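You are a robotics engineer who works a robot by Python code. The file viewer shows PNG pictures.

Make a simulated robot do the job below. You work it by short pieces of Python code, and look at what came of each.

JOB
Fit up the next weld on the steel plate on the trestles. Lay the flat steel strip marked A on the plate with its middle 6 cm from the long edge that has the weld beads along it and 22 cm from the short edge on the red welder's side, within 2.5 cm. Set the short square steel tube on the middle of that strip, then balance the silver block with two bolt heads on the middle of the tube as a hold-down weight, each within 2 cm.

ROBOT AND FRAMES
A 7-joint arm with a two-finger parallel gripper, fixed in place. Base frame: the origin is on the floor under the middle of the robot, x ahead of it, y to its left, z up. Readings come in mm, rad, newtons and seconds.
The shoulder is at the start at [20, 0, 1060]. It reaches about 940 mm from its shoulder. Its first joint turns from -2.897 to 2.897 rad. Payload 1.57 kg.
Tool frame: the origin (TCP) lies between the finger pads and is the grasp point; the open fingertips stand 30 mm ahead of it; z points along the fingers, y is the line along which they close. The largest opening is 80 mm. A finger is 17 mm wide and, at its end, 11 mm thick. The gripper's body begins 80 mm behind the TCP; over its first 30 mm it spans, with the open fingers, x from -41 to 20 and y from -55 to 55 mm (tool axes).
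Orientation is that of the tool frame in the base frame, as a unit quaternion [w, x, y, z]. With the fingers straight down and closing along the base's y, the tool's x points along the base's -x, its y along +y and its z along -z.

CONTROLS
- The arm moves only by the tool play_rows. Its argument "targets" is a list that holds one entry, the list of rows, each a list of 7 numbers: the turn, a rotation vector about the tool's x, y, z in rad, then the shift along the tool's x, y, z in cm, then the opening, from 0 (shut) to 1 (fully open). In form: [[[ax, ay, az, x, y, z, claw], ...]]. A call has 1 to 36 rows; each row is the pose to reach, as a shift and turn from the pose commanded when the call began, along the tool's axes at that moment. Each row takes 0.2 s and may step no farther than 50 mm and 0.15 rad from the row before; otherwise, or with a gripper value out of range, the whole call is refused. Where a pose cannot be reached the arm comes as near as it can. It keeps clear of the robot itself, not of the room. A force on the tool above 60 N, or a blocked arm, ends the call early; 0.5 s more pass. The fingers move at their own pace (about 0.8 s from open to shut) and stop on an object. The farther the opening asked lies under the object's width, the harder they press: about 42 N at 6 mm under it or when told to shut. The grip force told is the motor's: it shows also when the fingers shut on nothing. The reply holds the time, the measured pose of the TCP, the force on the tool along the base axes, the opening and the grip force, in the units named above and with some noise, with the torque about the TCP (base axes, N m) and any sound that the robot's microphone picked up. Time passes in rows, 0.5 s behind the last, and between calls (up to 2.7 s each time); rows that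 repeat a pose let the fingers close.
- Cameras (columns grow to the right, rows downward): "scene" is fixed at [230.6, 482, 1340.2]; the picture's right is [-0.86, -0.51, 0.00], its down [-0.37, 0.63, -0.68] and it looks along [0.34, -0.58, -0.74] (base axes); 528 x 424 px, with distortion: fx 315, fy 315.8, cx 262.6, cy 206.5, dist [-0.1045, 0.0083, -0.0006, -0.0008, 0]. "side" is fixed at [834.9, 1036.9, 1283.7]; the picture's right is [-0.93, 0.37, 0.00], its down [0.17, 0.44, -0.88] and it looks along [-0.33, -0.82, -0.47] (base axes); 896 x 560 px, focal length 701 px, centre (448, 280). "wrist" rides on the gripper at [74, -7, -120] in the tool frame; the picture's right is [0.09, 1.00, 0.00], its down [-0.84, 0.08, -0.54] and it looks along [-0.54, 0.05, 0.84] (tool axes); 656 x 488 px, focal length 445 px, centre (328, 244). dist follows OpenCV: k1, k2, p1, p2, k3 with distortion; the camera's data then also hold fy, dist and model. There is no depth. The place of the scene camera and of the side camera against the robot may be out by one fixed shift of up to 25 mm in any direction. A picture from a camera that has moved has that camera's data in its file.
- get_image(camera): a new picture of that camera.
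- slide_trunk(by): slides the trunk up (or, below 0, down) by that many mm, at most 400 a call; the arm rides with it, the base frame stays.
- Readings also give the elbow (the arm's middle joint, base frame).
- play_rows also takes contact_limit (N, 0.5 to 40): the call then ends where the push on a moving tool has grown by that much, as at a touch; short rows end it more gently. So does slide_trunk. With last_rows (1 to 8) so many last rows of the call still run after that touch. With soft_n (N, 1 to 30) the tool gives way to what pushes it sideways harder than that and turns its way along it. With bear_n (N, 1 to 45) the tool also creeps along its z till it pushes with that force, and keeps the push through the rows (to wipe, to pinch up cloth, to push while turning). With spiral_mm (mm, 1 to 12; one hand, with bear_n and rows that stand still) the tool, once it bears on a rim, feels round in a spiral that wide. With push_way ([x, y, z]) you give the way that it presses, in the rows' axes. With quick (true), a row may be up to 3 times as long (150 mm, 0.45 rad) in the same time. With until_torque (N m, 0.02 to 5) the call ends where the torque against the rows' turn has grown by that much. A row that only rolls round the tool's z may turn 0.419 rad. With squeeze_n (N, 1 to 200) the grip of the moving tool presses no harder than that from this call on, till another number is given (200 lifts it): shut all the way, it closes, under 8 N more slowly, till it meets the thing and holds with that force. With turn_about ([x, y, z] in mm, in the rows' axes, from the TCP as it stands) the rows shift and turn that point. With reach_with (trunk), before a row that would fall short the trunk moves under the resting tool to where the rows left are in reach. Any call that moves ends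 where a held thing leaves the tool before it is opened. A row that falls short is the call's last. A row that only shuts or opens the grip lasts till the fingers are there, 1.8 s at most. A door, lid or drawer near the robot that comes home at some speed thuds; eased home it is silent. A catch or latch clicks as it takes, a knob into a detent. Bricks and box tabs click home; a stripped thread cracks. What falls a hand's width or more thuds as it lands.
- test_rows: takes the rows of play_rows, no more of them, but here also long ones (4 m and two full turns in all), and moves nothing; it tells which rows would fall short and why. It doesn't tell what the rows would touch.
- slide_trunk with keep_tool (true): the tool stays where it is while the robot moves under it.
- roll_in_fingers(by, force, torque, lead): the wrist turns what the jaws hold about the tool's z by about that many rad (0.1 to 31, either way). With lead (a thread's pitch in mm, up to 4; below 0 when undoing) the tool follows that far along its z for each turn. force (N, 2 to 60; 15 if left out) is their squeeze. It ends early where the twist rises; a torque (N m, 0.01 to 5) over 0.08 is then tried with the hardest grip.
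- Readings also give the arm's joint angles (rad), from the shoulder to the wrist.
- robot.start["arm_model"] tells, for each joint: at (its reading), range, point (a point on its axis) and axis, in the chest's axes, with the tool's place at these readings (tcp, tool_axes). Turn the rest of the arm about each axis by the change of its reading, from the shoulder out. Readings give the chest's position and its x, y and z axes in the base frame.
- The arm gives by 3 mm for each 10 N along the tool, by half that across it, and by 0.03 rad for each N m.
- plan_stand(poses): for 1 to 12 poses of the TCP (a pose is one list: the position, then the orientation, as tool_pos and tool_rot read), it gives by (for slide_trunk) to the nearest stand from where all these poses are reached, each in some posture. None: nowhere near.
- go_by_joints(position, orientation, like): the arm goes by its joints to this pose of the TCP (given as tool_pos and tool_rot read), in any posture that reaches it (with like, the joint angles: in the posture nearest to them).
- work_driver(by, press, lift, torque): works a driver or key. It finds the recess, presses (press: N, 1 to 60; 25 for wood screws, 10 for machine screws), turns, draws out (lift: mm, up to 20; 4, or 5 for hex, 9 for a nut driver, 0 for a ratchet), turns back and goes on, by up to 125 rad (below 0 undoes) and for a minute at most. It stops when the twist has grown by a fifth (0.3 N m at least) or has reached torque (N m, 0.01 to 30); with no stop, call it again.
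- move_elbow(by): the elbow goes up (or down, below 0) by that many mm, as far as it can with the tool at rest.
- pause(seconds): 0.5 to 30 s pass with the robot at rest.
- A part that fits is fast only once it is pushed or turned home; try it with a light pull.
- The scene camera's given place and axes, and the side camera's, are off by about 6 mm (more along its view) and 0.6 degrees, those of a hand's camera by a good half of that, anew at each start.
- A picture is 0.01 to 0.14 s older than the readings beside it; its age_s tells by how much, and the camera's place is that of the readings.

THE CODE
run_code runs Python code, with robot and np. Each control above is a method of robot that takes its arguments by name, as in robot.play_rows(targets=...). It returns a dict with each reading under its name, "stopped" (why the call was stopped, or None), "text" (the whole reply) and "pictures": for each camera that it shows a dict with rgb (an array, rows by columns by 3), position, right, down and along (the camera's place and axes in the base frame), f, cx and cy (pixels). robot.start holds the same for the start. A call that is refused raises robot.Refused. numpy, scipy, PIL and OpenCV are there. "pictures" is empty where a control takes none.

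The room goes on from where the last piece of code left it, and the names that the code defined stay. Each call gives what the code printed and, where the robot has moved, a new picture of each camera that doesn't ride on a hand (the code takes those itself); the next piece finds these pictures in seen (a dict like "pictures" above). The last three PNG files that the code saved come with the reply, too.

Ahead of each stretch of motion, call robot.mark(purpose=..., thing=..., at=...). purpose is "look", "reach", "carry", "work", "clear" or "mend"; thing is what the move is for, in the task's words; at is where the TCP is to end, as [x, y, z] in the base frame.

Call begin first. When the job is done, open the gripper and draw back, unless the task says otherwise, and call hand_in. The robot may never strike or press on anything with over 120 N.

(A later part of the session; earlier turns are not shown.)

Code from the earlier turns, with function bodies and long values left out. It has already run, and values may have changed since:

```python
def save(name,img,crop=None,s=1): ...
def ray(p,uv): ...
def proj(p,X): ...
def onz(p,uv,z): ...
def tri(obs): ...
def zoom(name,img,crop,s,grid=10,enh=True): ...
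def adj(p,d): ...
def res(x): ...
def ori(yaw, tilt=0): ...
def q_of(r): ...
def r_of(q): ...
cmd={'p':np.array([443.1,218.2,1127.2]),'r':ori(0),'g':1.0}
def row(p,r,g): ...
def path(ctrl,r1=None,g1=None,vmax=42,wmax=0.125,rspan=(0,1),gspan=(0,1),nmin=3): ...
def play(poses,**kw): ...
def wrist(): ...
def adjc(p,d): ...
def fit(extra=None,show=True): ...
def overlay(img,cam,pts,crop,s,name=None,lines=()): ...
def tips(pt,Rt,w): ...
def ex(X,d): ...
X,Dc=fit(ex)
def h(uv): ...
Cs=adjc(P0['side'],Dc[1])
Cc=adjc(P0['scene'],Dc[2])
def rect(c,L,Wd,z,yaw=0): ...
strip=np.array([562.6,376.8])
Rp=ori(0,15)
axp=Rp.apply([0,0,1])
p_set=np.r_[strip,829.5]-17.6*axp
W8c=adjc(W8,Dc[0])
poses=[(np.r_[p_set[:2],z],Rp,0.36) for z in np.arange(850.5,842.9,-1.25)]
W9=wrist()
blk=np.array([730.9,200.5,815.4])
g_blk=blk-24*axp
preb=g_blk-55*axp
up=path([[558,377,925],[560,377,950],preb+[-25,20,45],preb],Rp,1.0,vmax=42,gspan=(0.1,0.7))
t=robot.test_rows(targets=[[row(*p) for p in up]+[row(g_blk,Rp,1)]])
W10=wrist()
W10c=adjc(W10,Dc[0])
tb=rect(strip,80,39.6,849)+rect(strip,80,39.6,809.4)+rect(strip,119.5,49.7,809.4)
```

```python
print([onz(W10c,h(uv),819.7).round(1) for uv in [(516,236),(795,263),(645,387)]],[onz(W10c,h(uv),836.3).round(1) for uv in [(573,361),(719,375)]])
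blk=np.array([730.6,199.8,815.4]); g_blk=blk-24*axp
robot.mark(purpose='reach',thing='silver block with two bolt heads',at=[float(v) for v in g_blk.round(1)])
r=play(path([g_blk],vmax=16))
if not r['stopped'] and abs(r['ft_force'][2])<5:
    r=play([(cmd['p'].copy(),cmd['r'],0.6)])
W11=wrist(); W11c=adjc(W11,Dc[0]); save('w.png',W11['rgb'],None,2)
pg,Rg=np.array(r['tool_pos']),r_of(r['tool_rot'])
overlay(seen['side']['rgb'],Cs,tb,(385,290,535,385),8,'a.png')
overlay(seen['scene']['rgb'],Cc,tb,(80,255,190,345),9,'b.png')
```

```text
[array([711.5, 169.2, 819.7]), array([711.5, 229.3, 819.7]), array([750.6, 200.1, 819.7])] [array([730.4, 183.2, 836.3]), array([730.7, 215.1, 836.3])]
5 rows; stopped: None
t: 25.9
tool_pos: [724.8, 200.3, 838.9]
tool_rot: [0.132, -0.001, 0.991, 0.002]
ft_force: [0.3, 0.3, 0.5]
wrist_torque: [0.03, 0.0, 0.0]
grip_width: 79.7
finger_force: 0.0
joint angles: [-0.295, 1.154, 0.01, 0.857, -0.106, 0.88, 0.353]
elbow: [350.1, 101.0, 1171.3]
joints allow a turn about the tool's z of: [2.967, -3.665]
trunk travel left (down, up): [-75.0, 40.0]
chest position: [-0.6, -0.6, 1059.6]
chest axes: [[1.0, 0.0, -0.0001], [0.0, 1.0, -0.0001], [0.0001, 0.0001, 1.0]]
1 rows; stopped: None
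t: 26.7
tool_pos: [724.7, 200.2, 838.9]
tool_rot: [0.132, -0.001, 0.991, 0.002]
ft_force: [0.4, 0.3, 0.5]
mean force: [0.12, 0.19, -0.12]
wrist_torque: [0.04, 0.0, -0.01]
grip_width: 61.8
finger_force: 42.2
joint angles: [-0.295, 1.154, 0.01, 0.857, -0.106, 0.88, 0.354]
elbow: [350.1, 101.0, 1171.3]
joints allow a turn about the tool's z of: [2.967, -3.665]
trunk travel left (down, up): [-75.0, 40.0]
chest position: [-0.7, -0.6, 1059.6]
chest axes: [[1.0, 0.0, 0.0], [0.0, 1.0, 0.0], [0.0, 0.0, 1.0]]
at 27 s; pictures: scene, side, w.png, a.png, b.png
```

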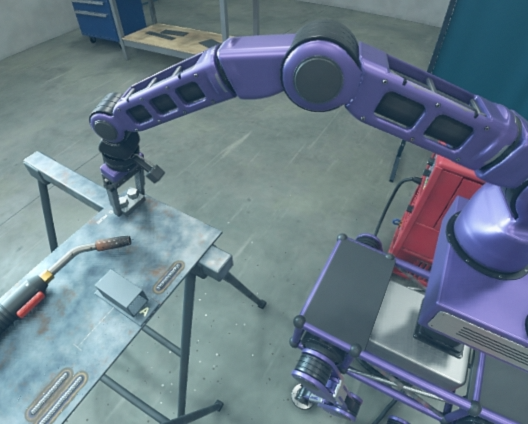

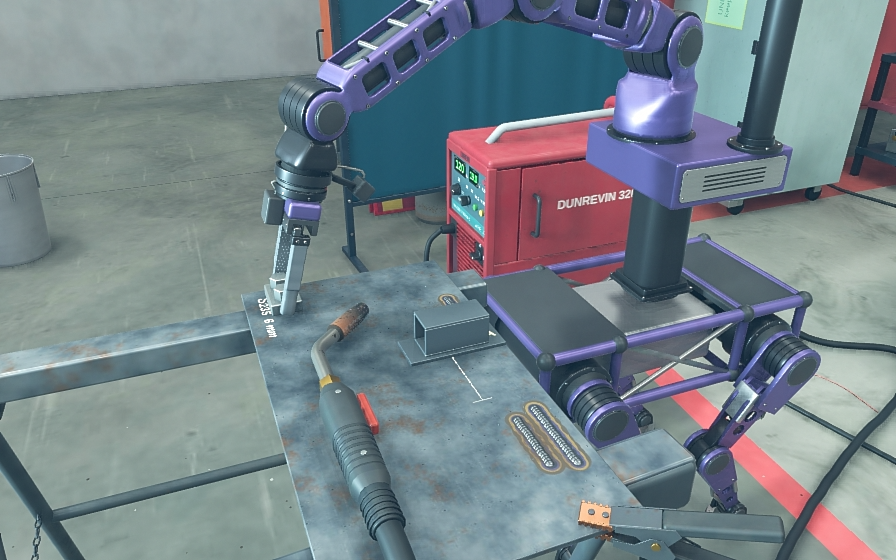

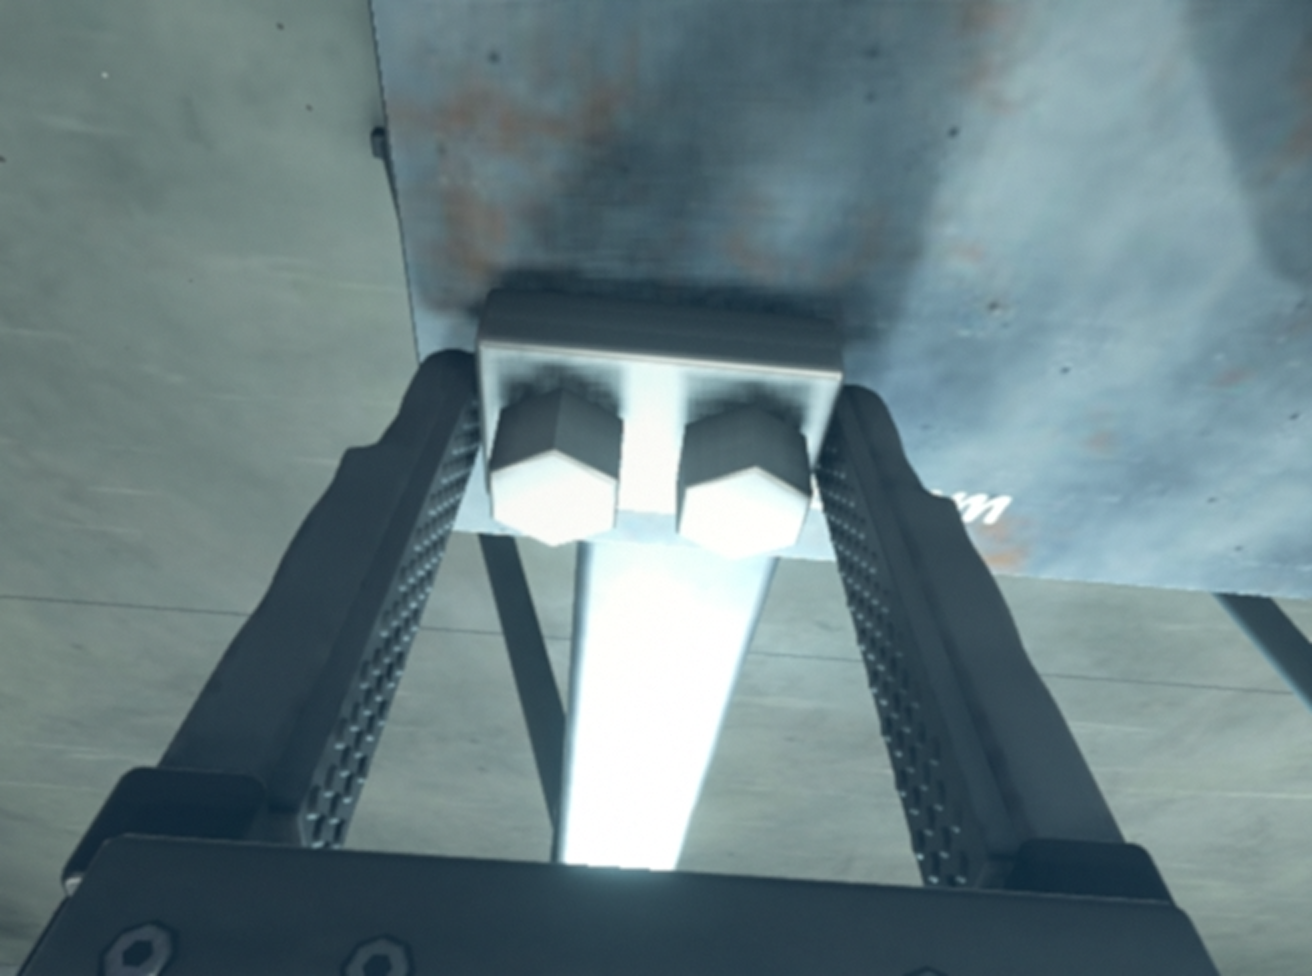

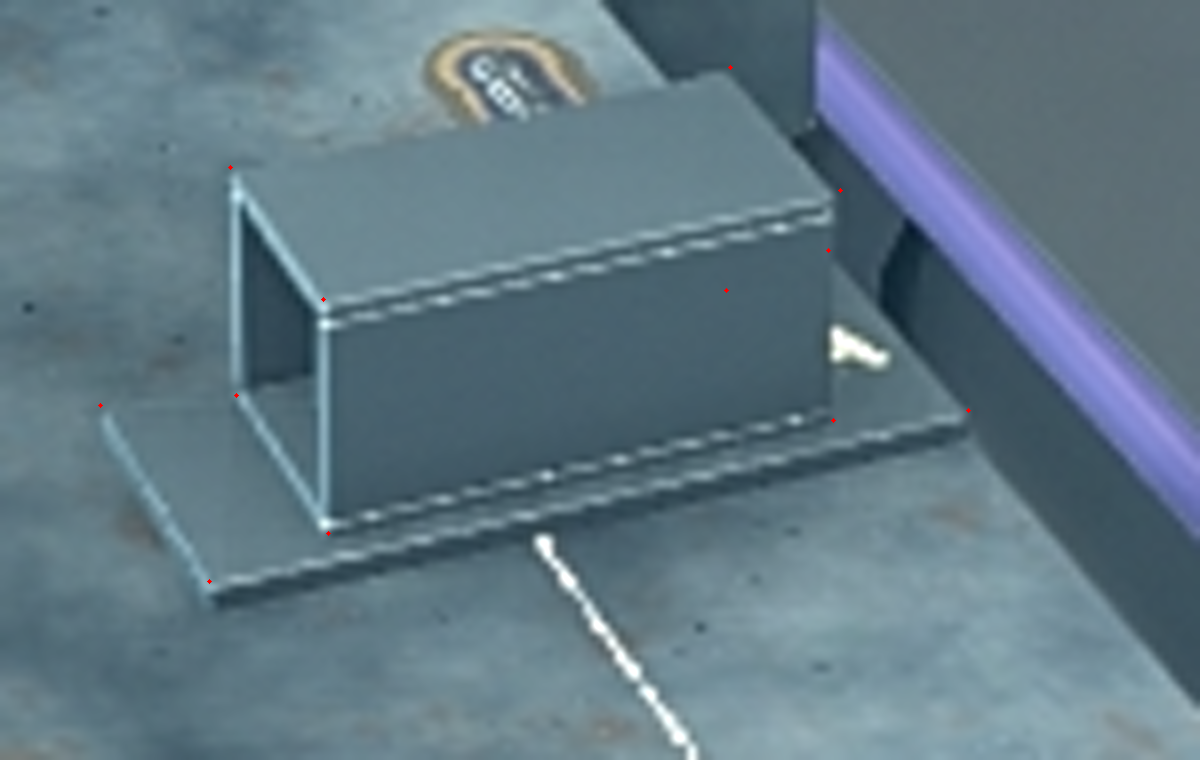

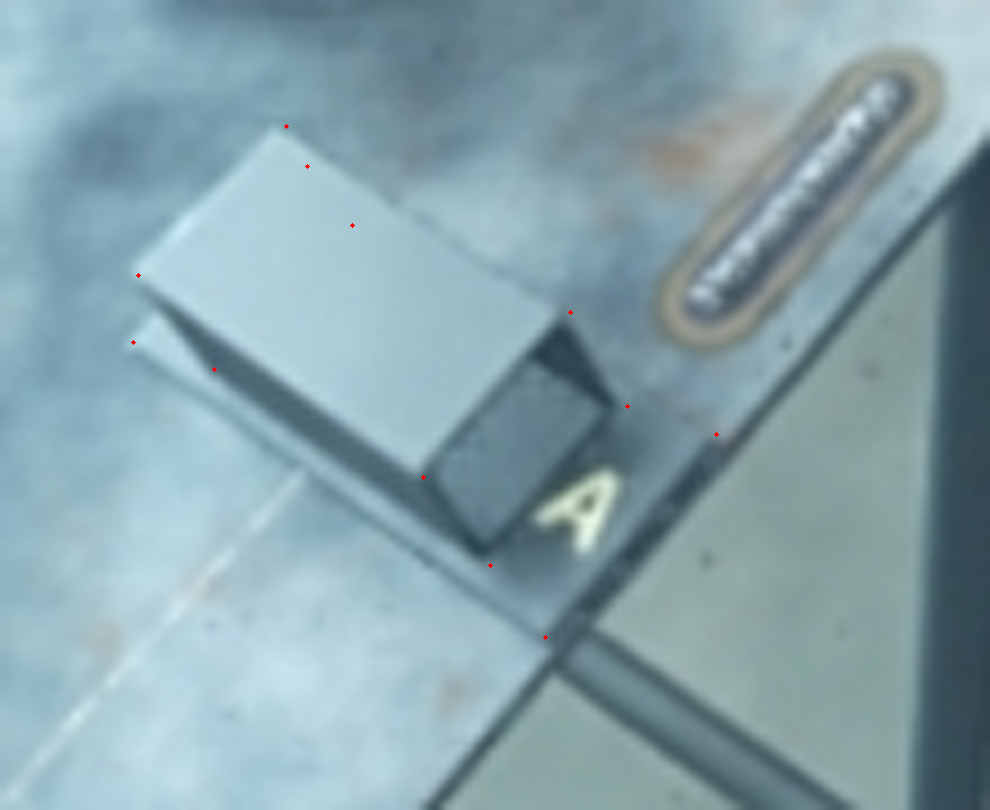

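```python
Rb=ori(90,15); axb=Rb.apply([0,0,1])
tube_c=np.array([563.2,377.0])
p_b=np.r_[tube_c,815.4+44]-24*axb; print(p_b)
cp=path([cmd['p']+[-3,0,110],p_b+[10,-10,75],p_b+[0,0,45],p_b+[0,0,6]],Rb,vmax=36,rspan=(0.08,0.93),wmax=0.145)
for p_,r_,g_ in cp: print(p_.round(),'bottom',round(p_[2]-33.3),np.degrees((r_*Rp.inv()).as_rotvec()).round())
t=robot.test_rows(targets=[[row(*p) for p in cp]]); print(t['text'])
```

```text
[563.2        370.78834292 882.58221983]
[724. 200. 843.] bottom 810 [0. 0. 0.]
[723. 201. 852.] bottom 818 [0. 0. 0.]
[721. 203. 862.] bottom 829 [0. 0. 0.]
[716. 208. 875.] bottom 842 [0. 0. 5.]
[709. 215. 888.] bottom 855 [ 0. -0. 11.]
[699. 226. 901.] bottom 868 [ 0.  0. 17.]
[687. 239. 912.] bottom 879 [-0.  0. 25.]
[673. 254. 921.] bottom 888 [ 0. -0. 32.]
[657. 270. 928.] bottom 895 [-0.  0. 40.]
[642. 287. 933.] bottom 899 [-0.  0. 49.]
[626. 303. 935.] bottom 902 [ 0.  0. 57.]
[611. 320. 936.] bottom 903 [ 0.  0. 64.]
[597. 335. 934.] bottom 901 [-0.  0. 72.]
[584. 349. 930.] bottom 896 [-0.  0. 78.]
[574. 360. 922.] bottom 889 [ 0.  0. 84.]
[567. 367. 912.] bottom 879 [-0. -0. 89.]
[564. 370. 902.] bottom 868 [ 0.  0. 90.]
[563. 371. 893.] bottom 860 [ 0.  0. 90.]
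[563. 371. 889.] bottom 855 [ 0.  0. 90.]
every row is in reach
at 27 s; pictures: scene, side
```

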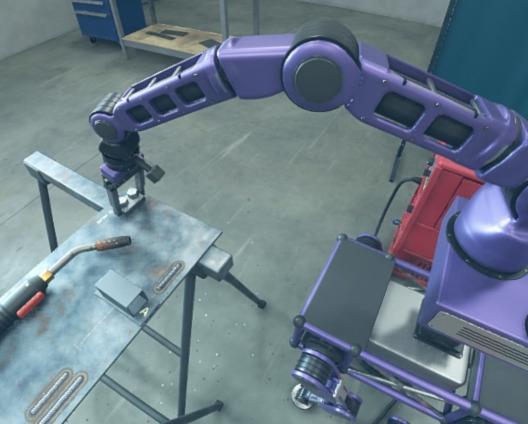

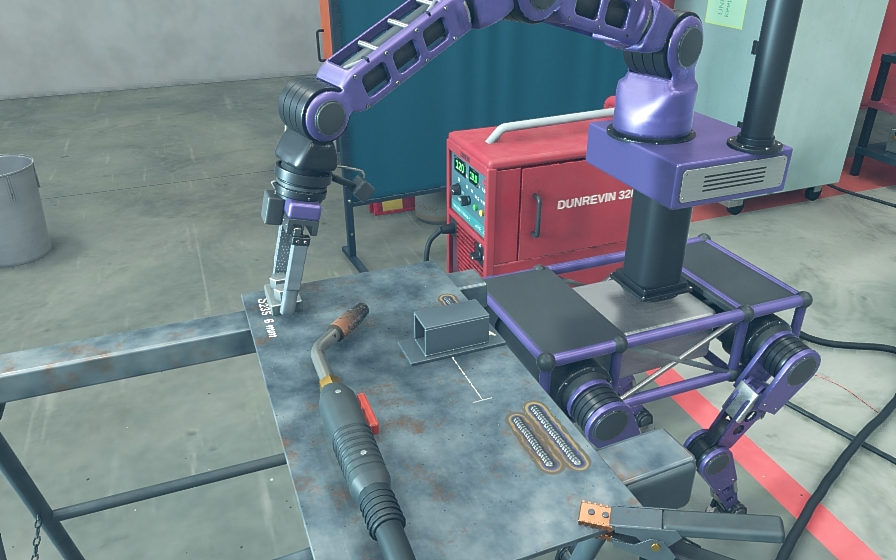

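```python
robot.mark(purpose='carry',thing='silver block with two bolt heads',at=[float(v) for v in p_b.round(1)])
r=play(cp)
W12=wrist(); W12c=adjc(W12,Dc[0]); save('w.png',W12['rgb'],None,2)
overlay(seen['side']['rgb'],Cs,rect(tube_c,62,40,855.5)+rect(tube_c,62,40,869.5),(385,270,535,375),8,'a.png')
```

```text
19 rows; stopped: None
t: 31.0
tool_pos: [565.1, 372.0, 889.1]
tool_rot: [0.093, -0.7, 0.702, 0.093]
ft_force: [0.4, 0.3, -3.9]
wrist_torque: [-0.03, 0.0, 0.0]
grip_width: 61.8
finger_force: 41.9
joint angles: [-0.253, 0.97, 0.504, 1.183, -0.232, 0.925, -0.915]
elbow: [321.8, 92.4, 1238.5]
joints allow a turn about the tool's z of: [4.538, -2.443]
trunk travel left (down, up): [-75.0, 40.0]
chest position: [-0.6, -0.5, 1059.6]
chest axes: [[1.0, 0.0, -0.0002], [0.0, 1.0, -0.0001], [0.0002, 0.0001, 1.0]]
at 31 s; pictures: scene, side, w.png, a.png
```

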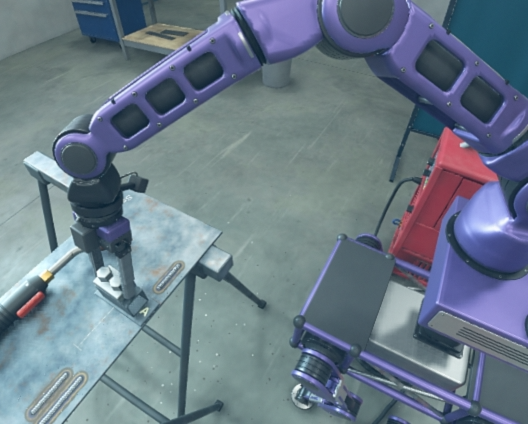

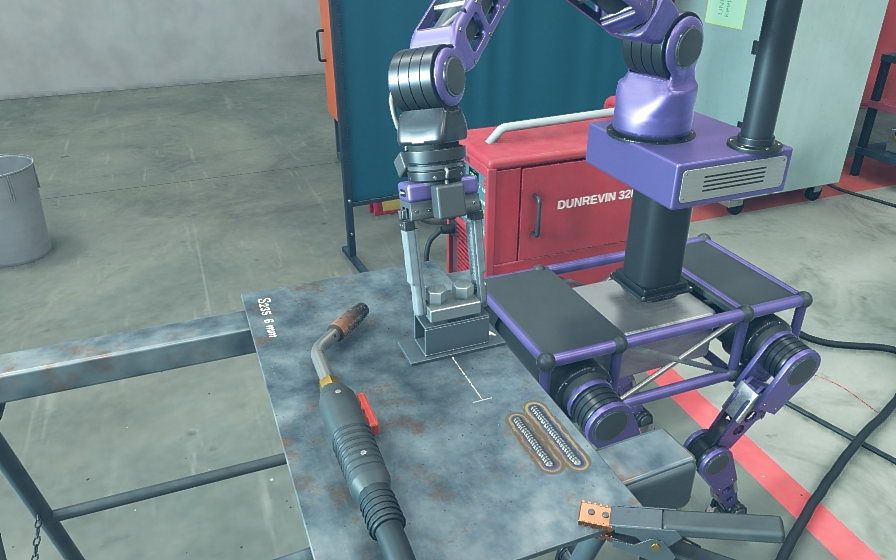

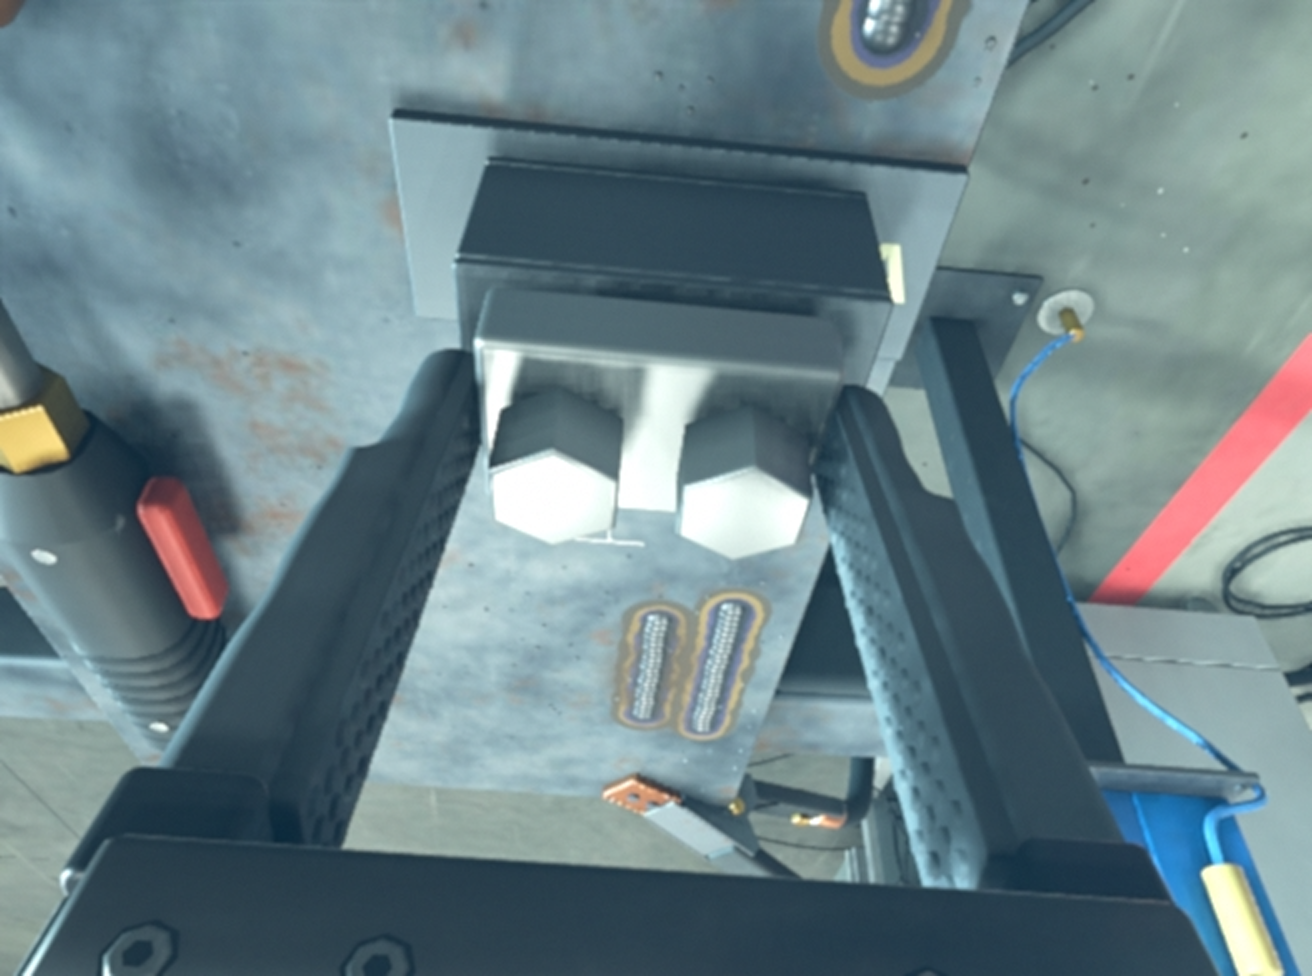

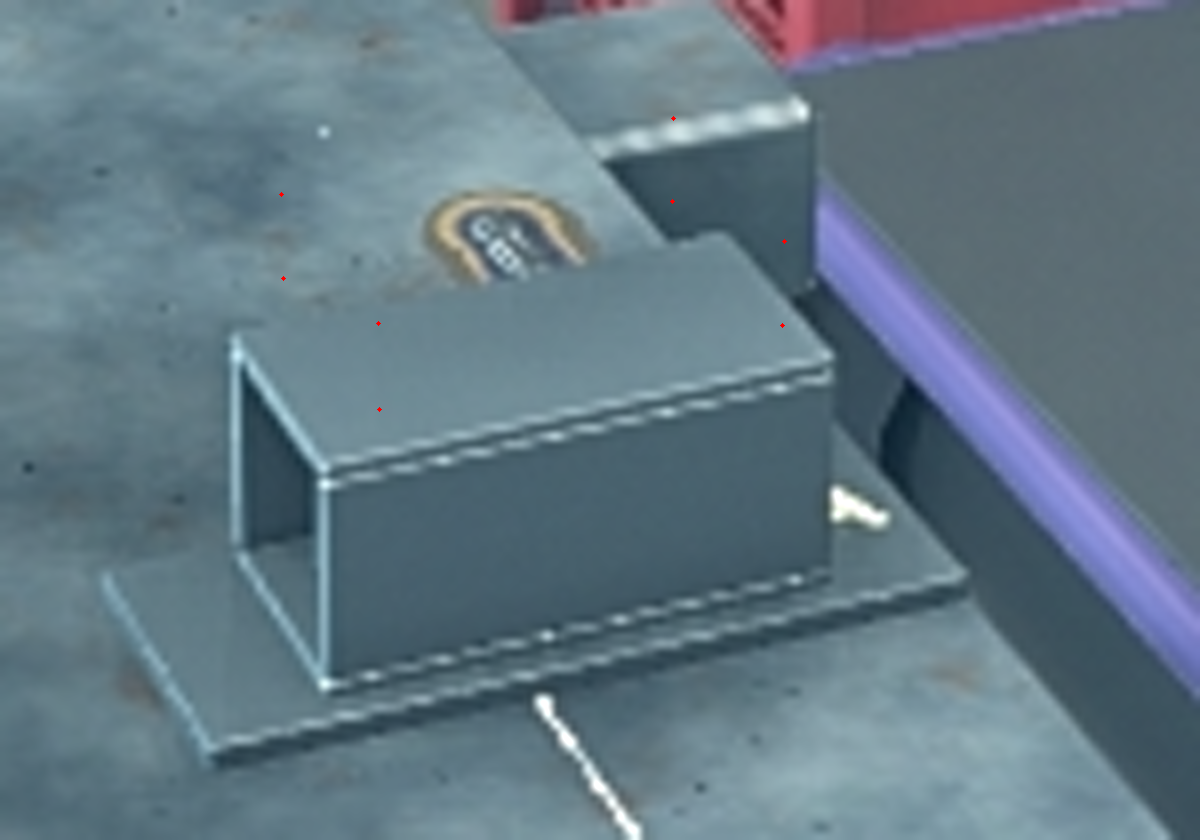

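```python
te=np.array([onz(W12c,h(uv),849.2) for uv in [(456,262),(892,303)]]); be=np.array([onz(W12c,h(uv),869.8) for uv in [(477,344),(841,373)]])
print(te.round(1),be.round(1)); off=be.mean(0)[:2]-te.mean(0)[:2]; print('block - tube',off)
now=np.array(r['tool_pos'][:2]); want=now-off; print('want',want,'cmd',cmd['p'])
xy=cmd['p'][:2]+np.clip(0.5*(want-cmd['p'][:2]),-2,2); print(xy)
zs=np.arange(887.2,878.9,-1.25)
poses=[(np.r_[xy,z],Rb,0.6) for z in zs]
r=play(poses,contact_limit=4)
W13=wrist(); save('w.png',W13['rgb'],None,2)
save('a.png',robot.get_image(camera='side')['pictures']['side']['rgb'],(385,270,535,375),8)
```

```text
[[602.5 358.  849.2]
 [524.3 358.3 849.2]] [[595.7 359.1 869.8]
 [536.1 358.5 869.8]]
block - tube [2.47503583 0.65956159]
want [562.62496417 371.34043841] cmd [563.2        370.78834292 888.58221983]
[562.91248208 371.06439066]
7 rows; stopped: stopped in row 7: the force on the tool changed by as much as was asked; the commanded pose now lies on the row's line, as far along as the tool got
t: 33.0
tool_pos: [562.8, 372.5, 884.7]
tool_rot: [0.091, -0.7, 0.702, 0.094]
ft_force: [0.4, 0.9, -2.7]
wrist_torque: [-0.02, 0.03, 0.02]
grip_width: 61.8
finger_force: 41.7
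joint angles: [-0.251, 0.977, 0.504, 1.187, -0.232, 0.916, -0.916]
elbow: [322.1, 95.8, 1235.3]
joints allow a turn about the tool's z of: [4.538, -2.443]
trunk travel left (down, up): [-75.0, 40.0]
chest position: [-0.6, -0.5, 1059.6]
chest axes: [[1.0, 0.0, -0.0001], [0.0, 1.0, -0.0001], [0.0001, 0.0001, 1.0]]
stopped in row 7: the force on the tool changed by as much as was asked; the commanded pose now lies on the row's line, as far along as the tool got
at 33 s; pictures: scene, side, w.png, a.png
```

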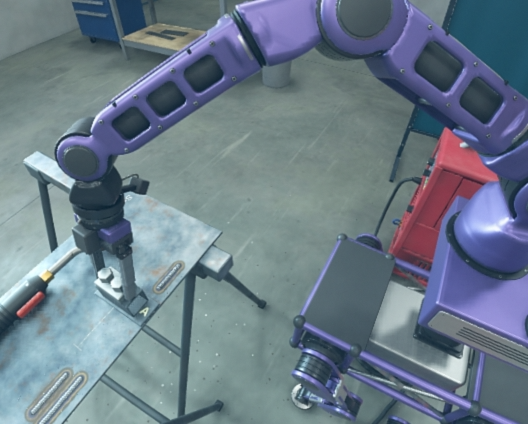

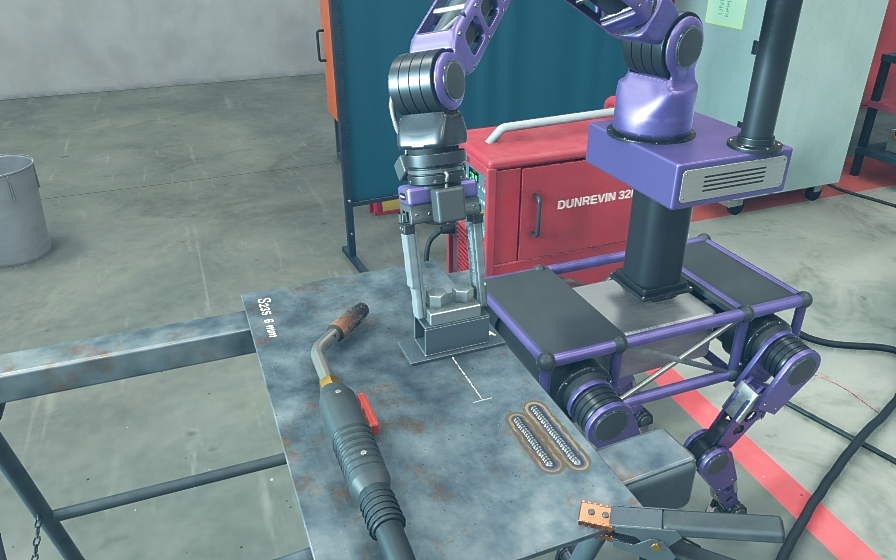

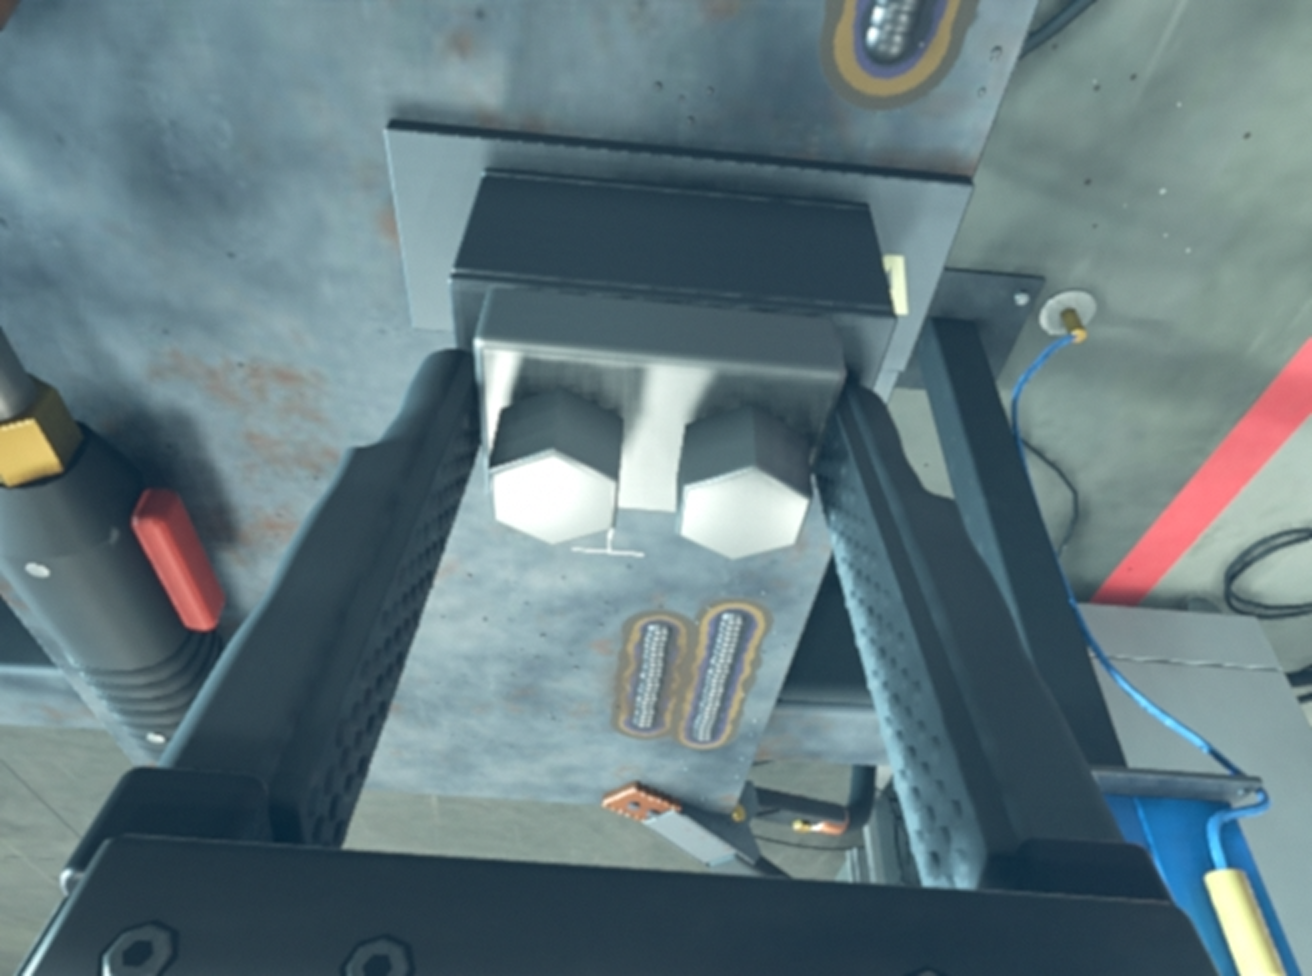

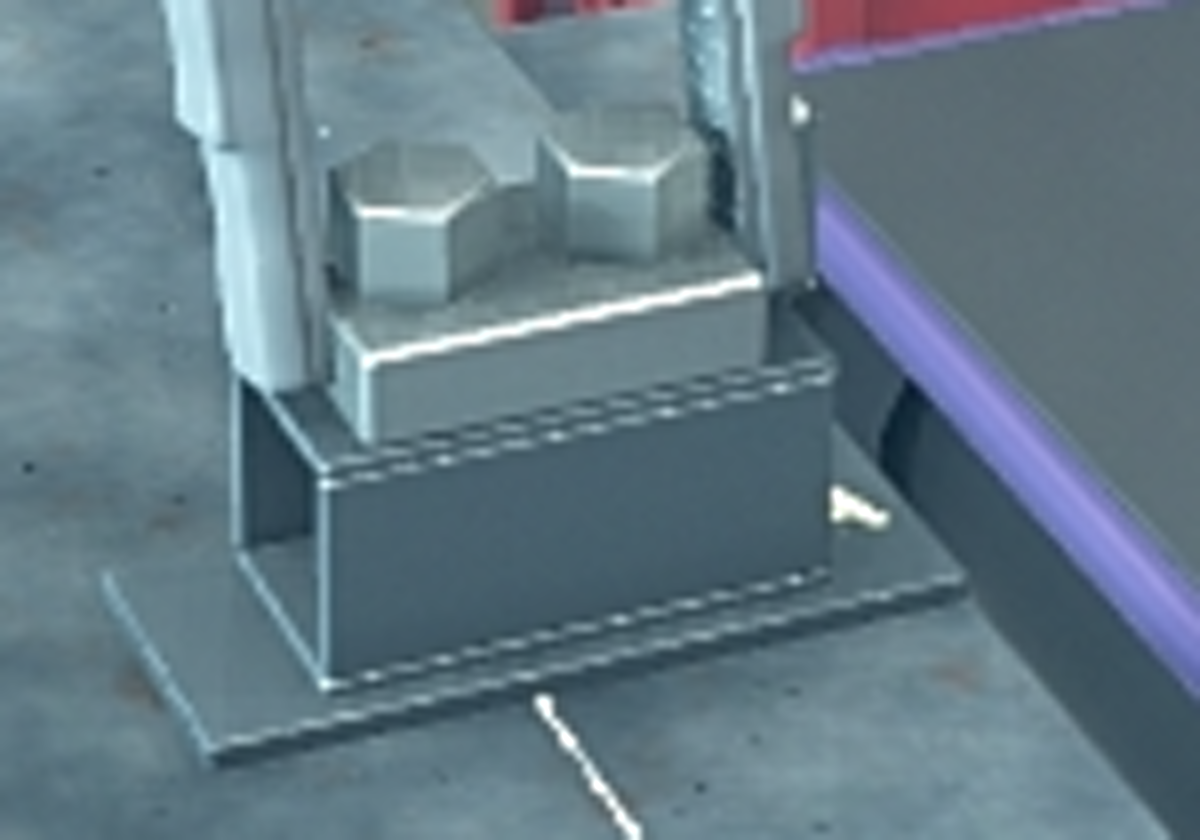

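```python
cmd['p']=np.r_[xy,884.7]
seat=np.r_[xy,883.4]; end=np.array([545,355,1010.])
robot.mark(purpose='clear',thing='silver block with two bolt heads',at=[float(v) for v in end])
keep=dict(cmd); cmd['p']=seat; cmd['g']=1.0
away=path([seat+[0,0,80],end],vmax=32)
cmd.update(keep)
r=play([(seat,Rb,0.6),(seat,Rb,1.0)]+away)
W14=wrist(); save('w.png',W14['rgb'],None,2)
Sd=robot.get_image(camera='side')['pictures']['side']; Sc=robot.get_image(camera='scene')['pictures']['scene']
tgt=(X['pn'][0]+60,X['pn'][1]+220); print(tgt)
pts=rect(tgt,119.5,49.7,809.4)+rect(tgt,80,39.6,849)+rect(tgt,61,40,863.5)
overlay(Sd['rgb'],Cs,pts,(385,270,535,375),8,'a.png')
overlay(Sc['rgb'],Cc,pts,(80,250,190,345),9,'b.png')
```

```text
8 rows; stopped: None
t: 35.2
tool_pos: [545.3, 354.8, 1008.6]
tool_rot: [0.092, -0.7, 0.702, 0.094]
ft_force: [-0.3, -0.4, -0.8]
wrist_torque: [0.02, 0.01, 0.0]
grip_width: 79.8
finger_force: 0.1
joint angles: [-0.204, 0.768, 0.552, 1.206, -0.173, 1.101, -0.909]
elbow: [282.8, 76.0, 1299.7]
joints allow a turn about the tool's z of: [4.363, -2.443]
trunk travel left (down, up): [-75.0, 40.0]
chest position: [-0.7, -0.6, 1059.6]
chest axes: [[1.0, 0.0, 0.0], [0.0, 1.0, 0.0], [0.0, 0.0, 1.0]]
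(np.float64(562.124939281055), np.float64(376.2928375163792))
at 35 s; pictures: scene, side, w.png, a.png, b.png
```

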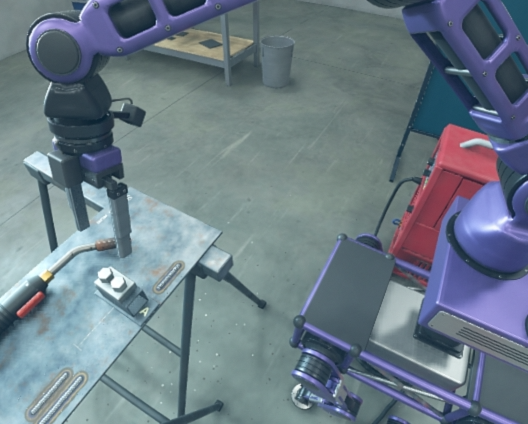

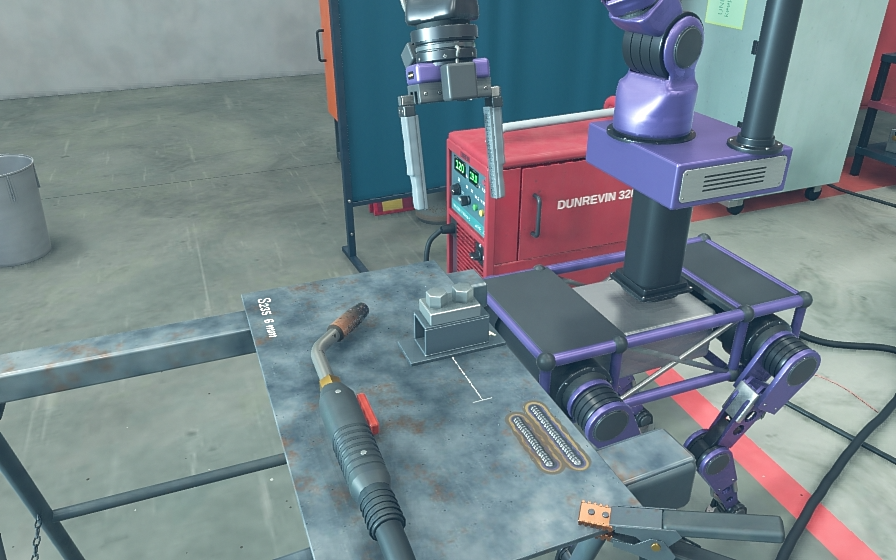

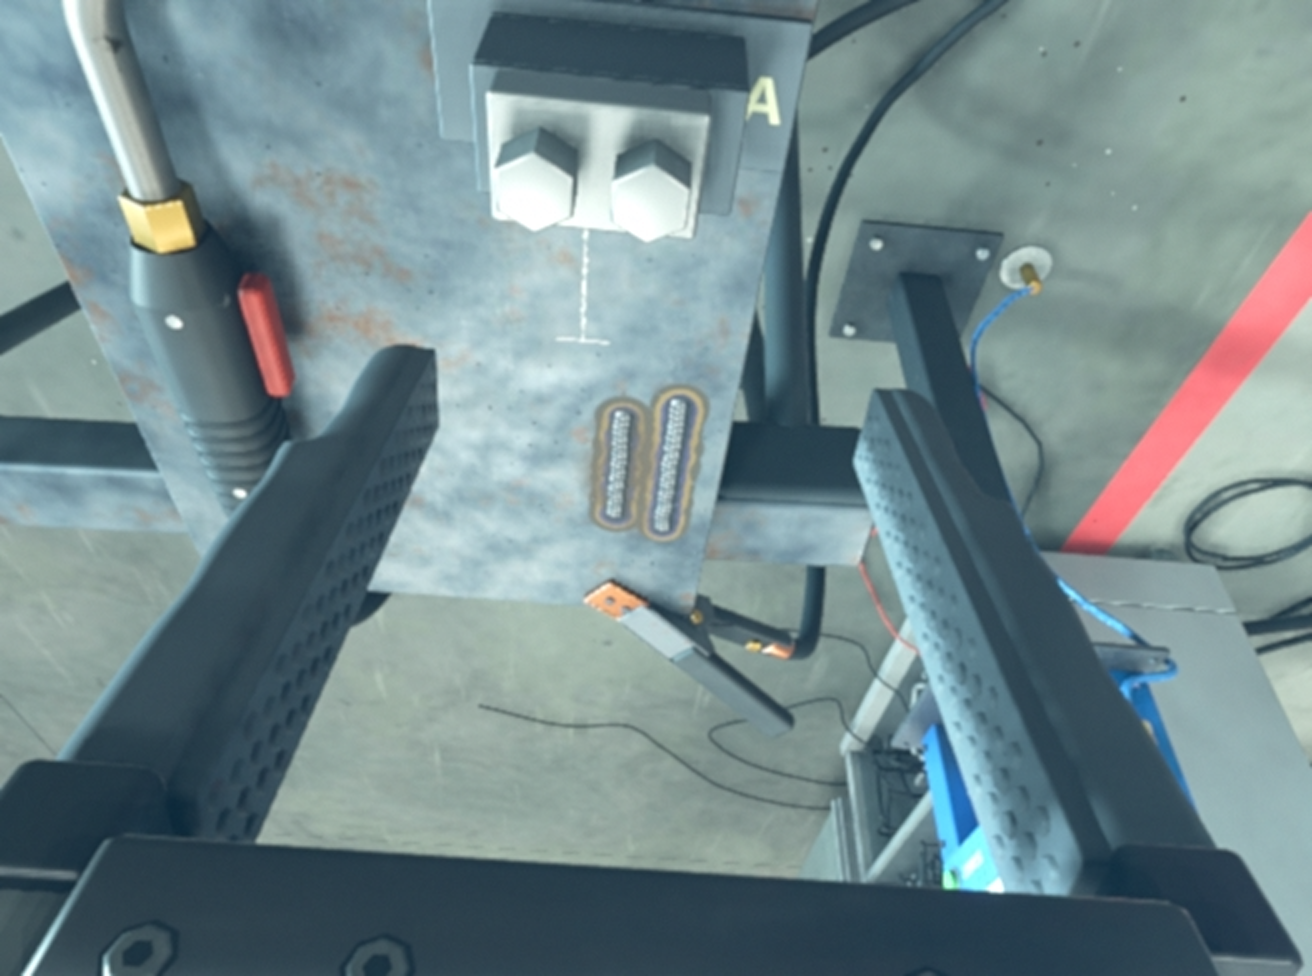

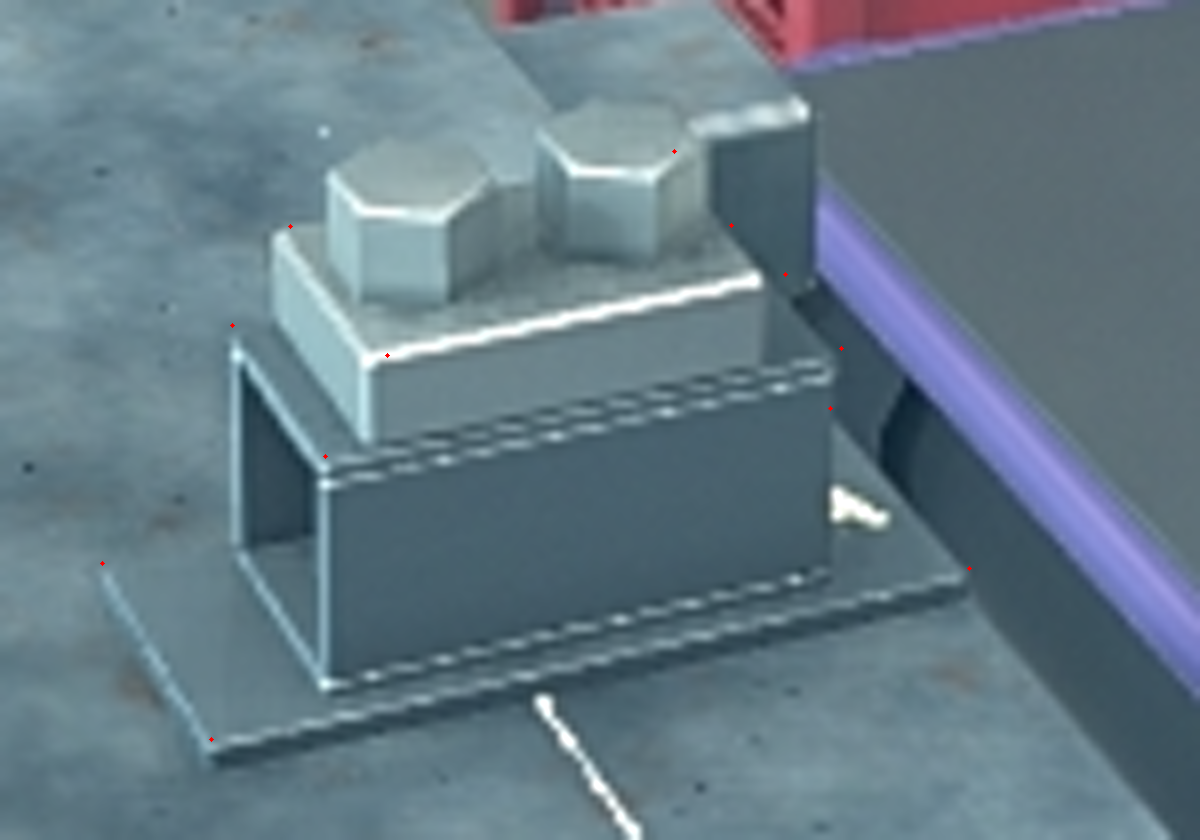

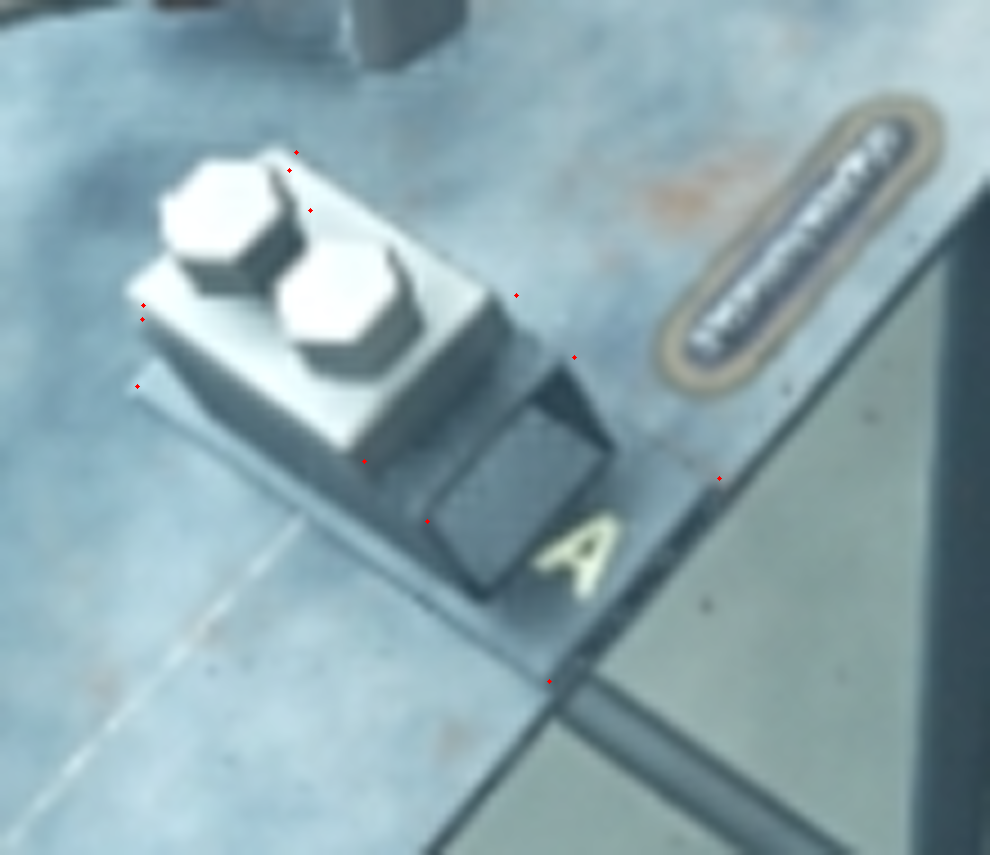

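Request:
hand_in()

```text
Handed in.
```

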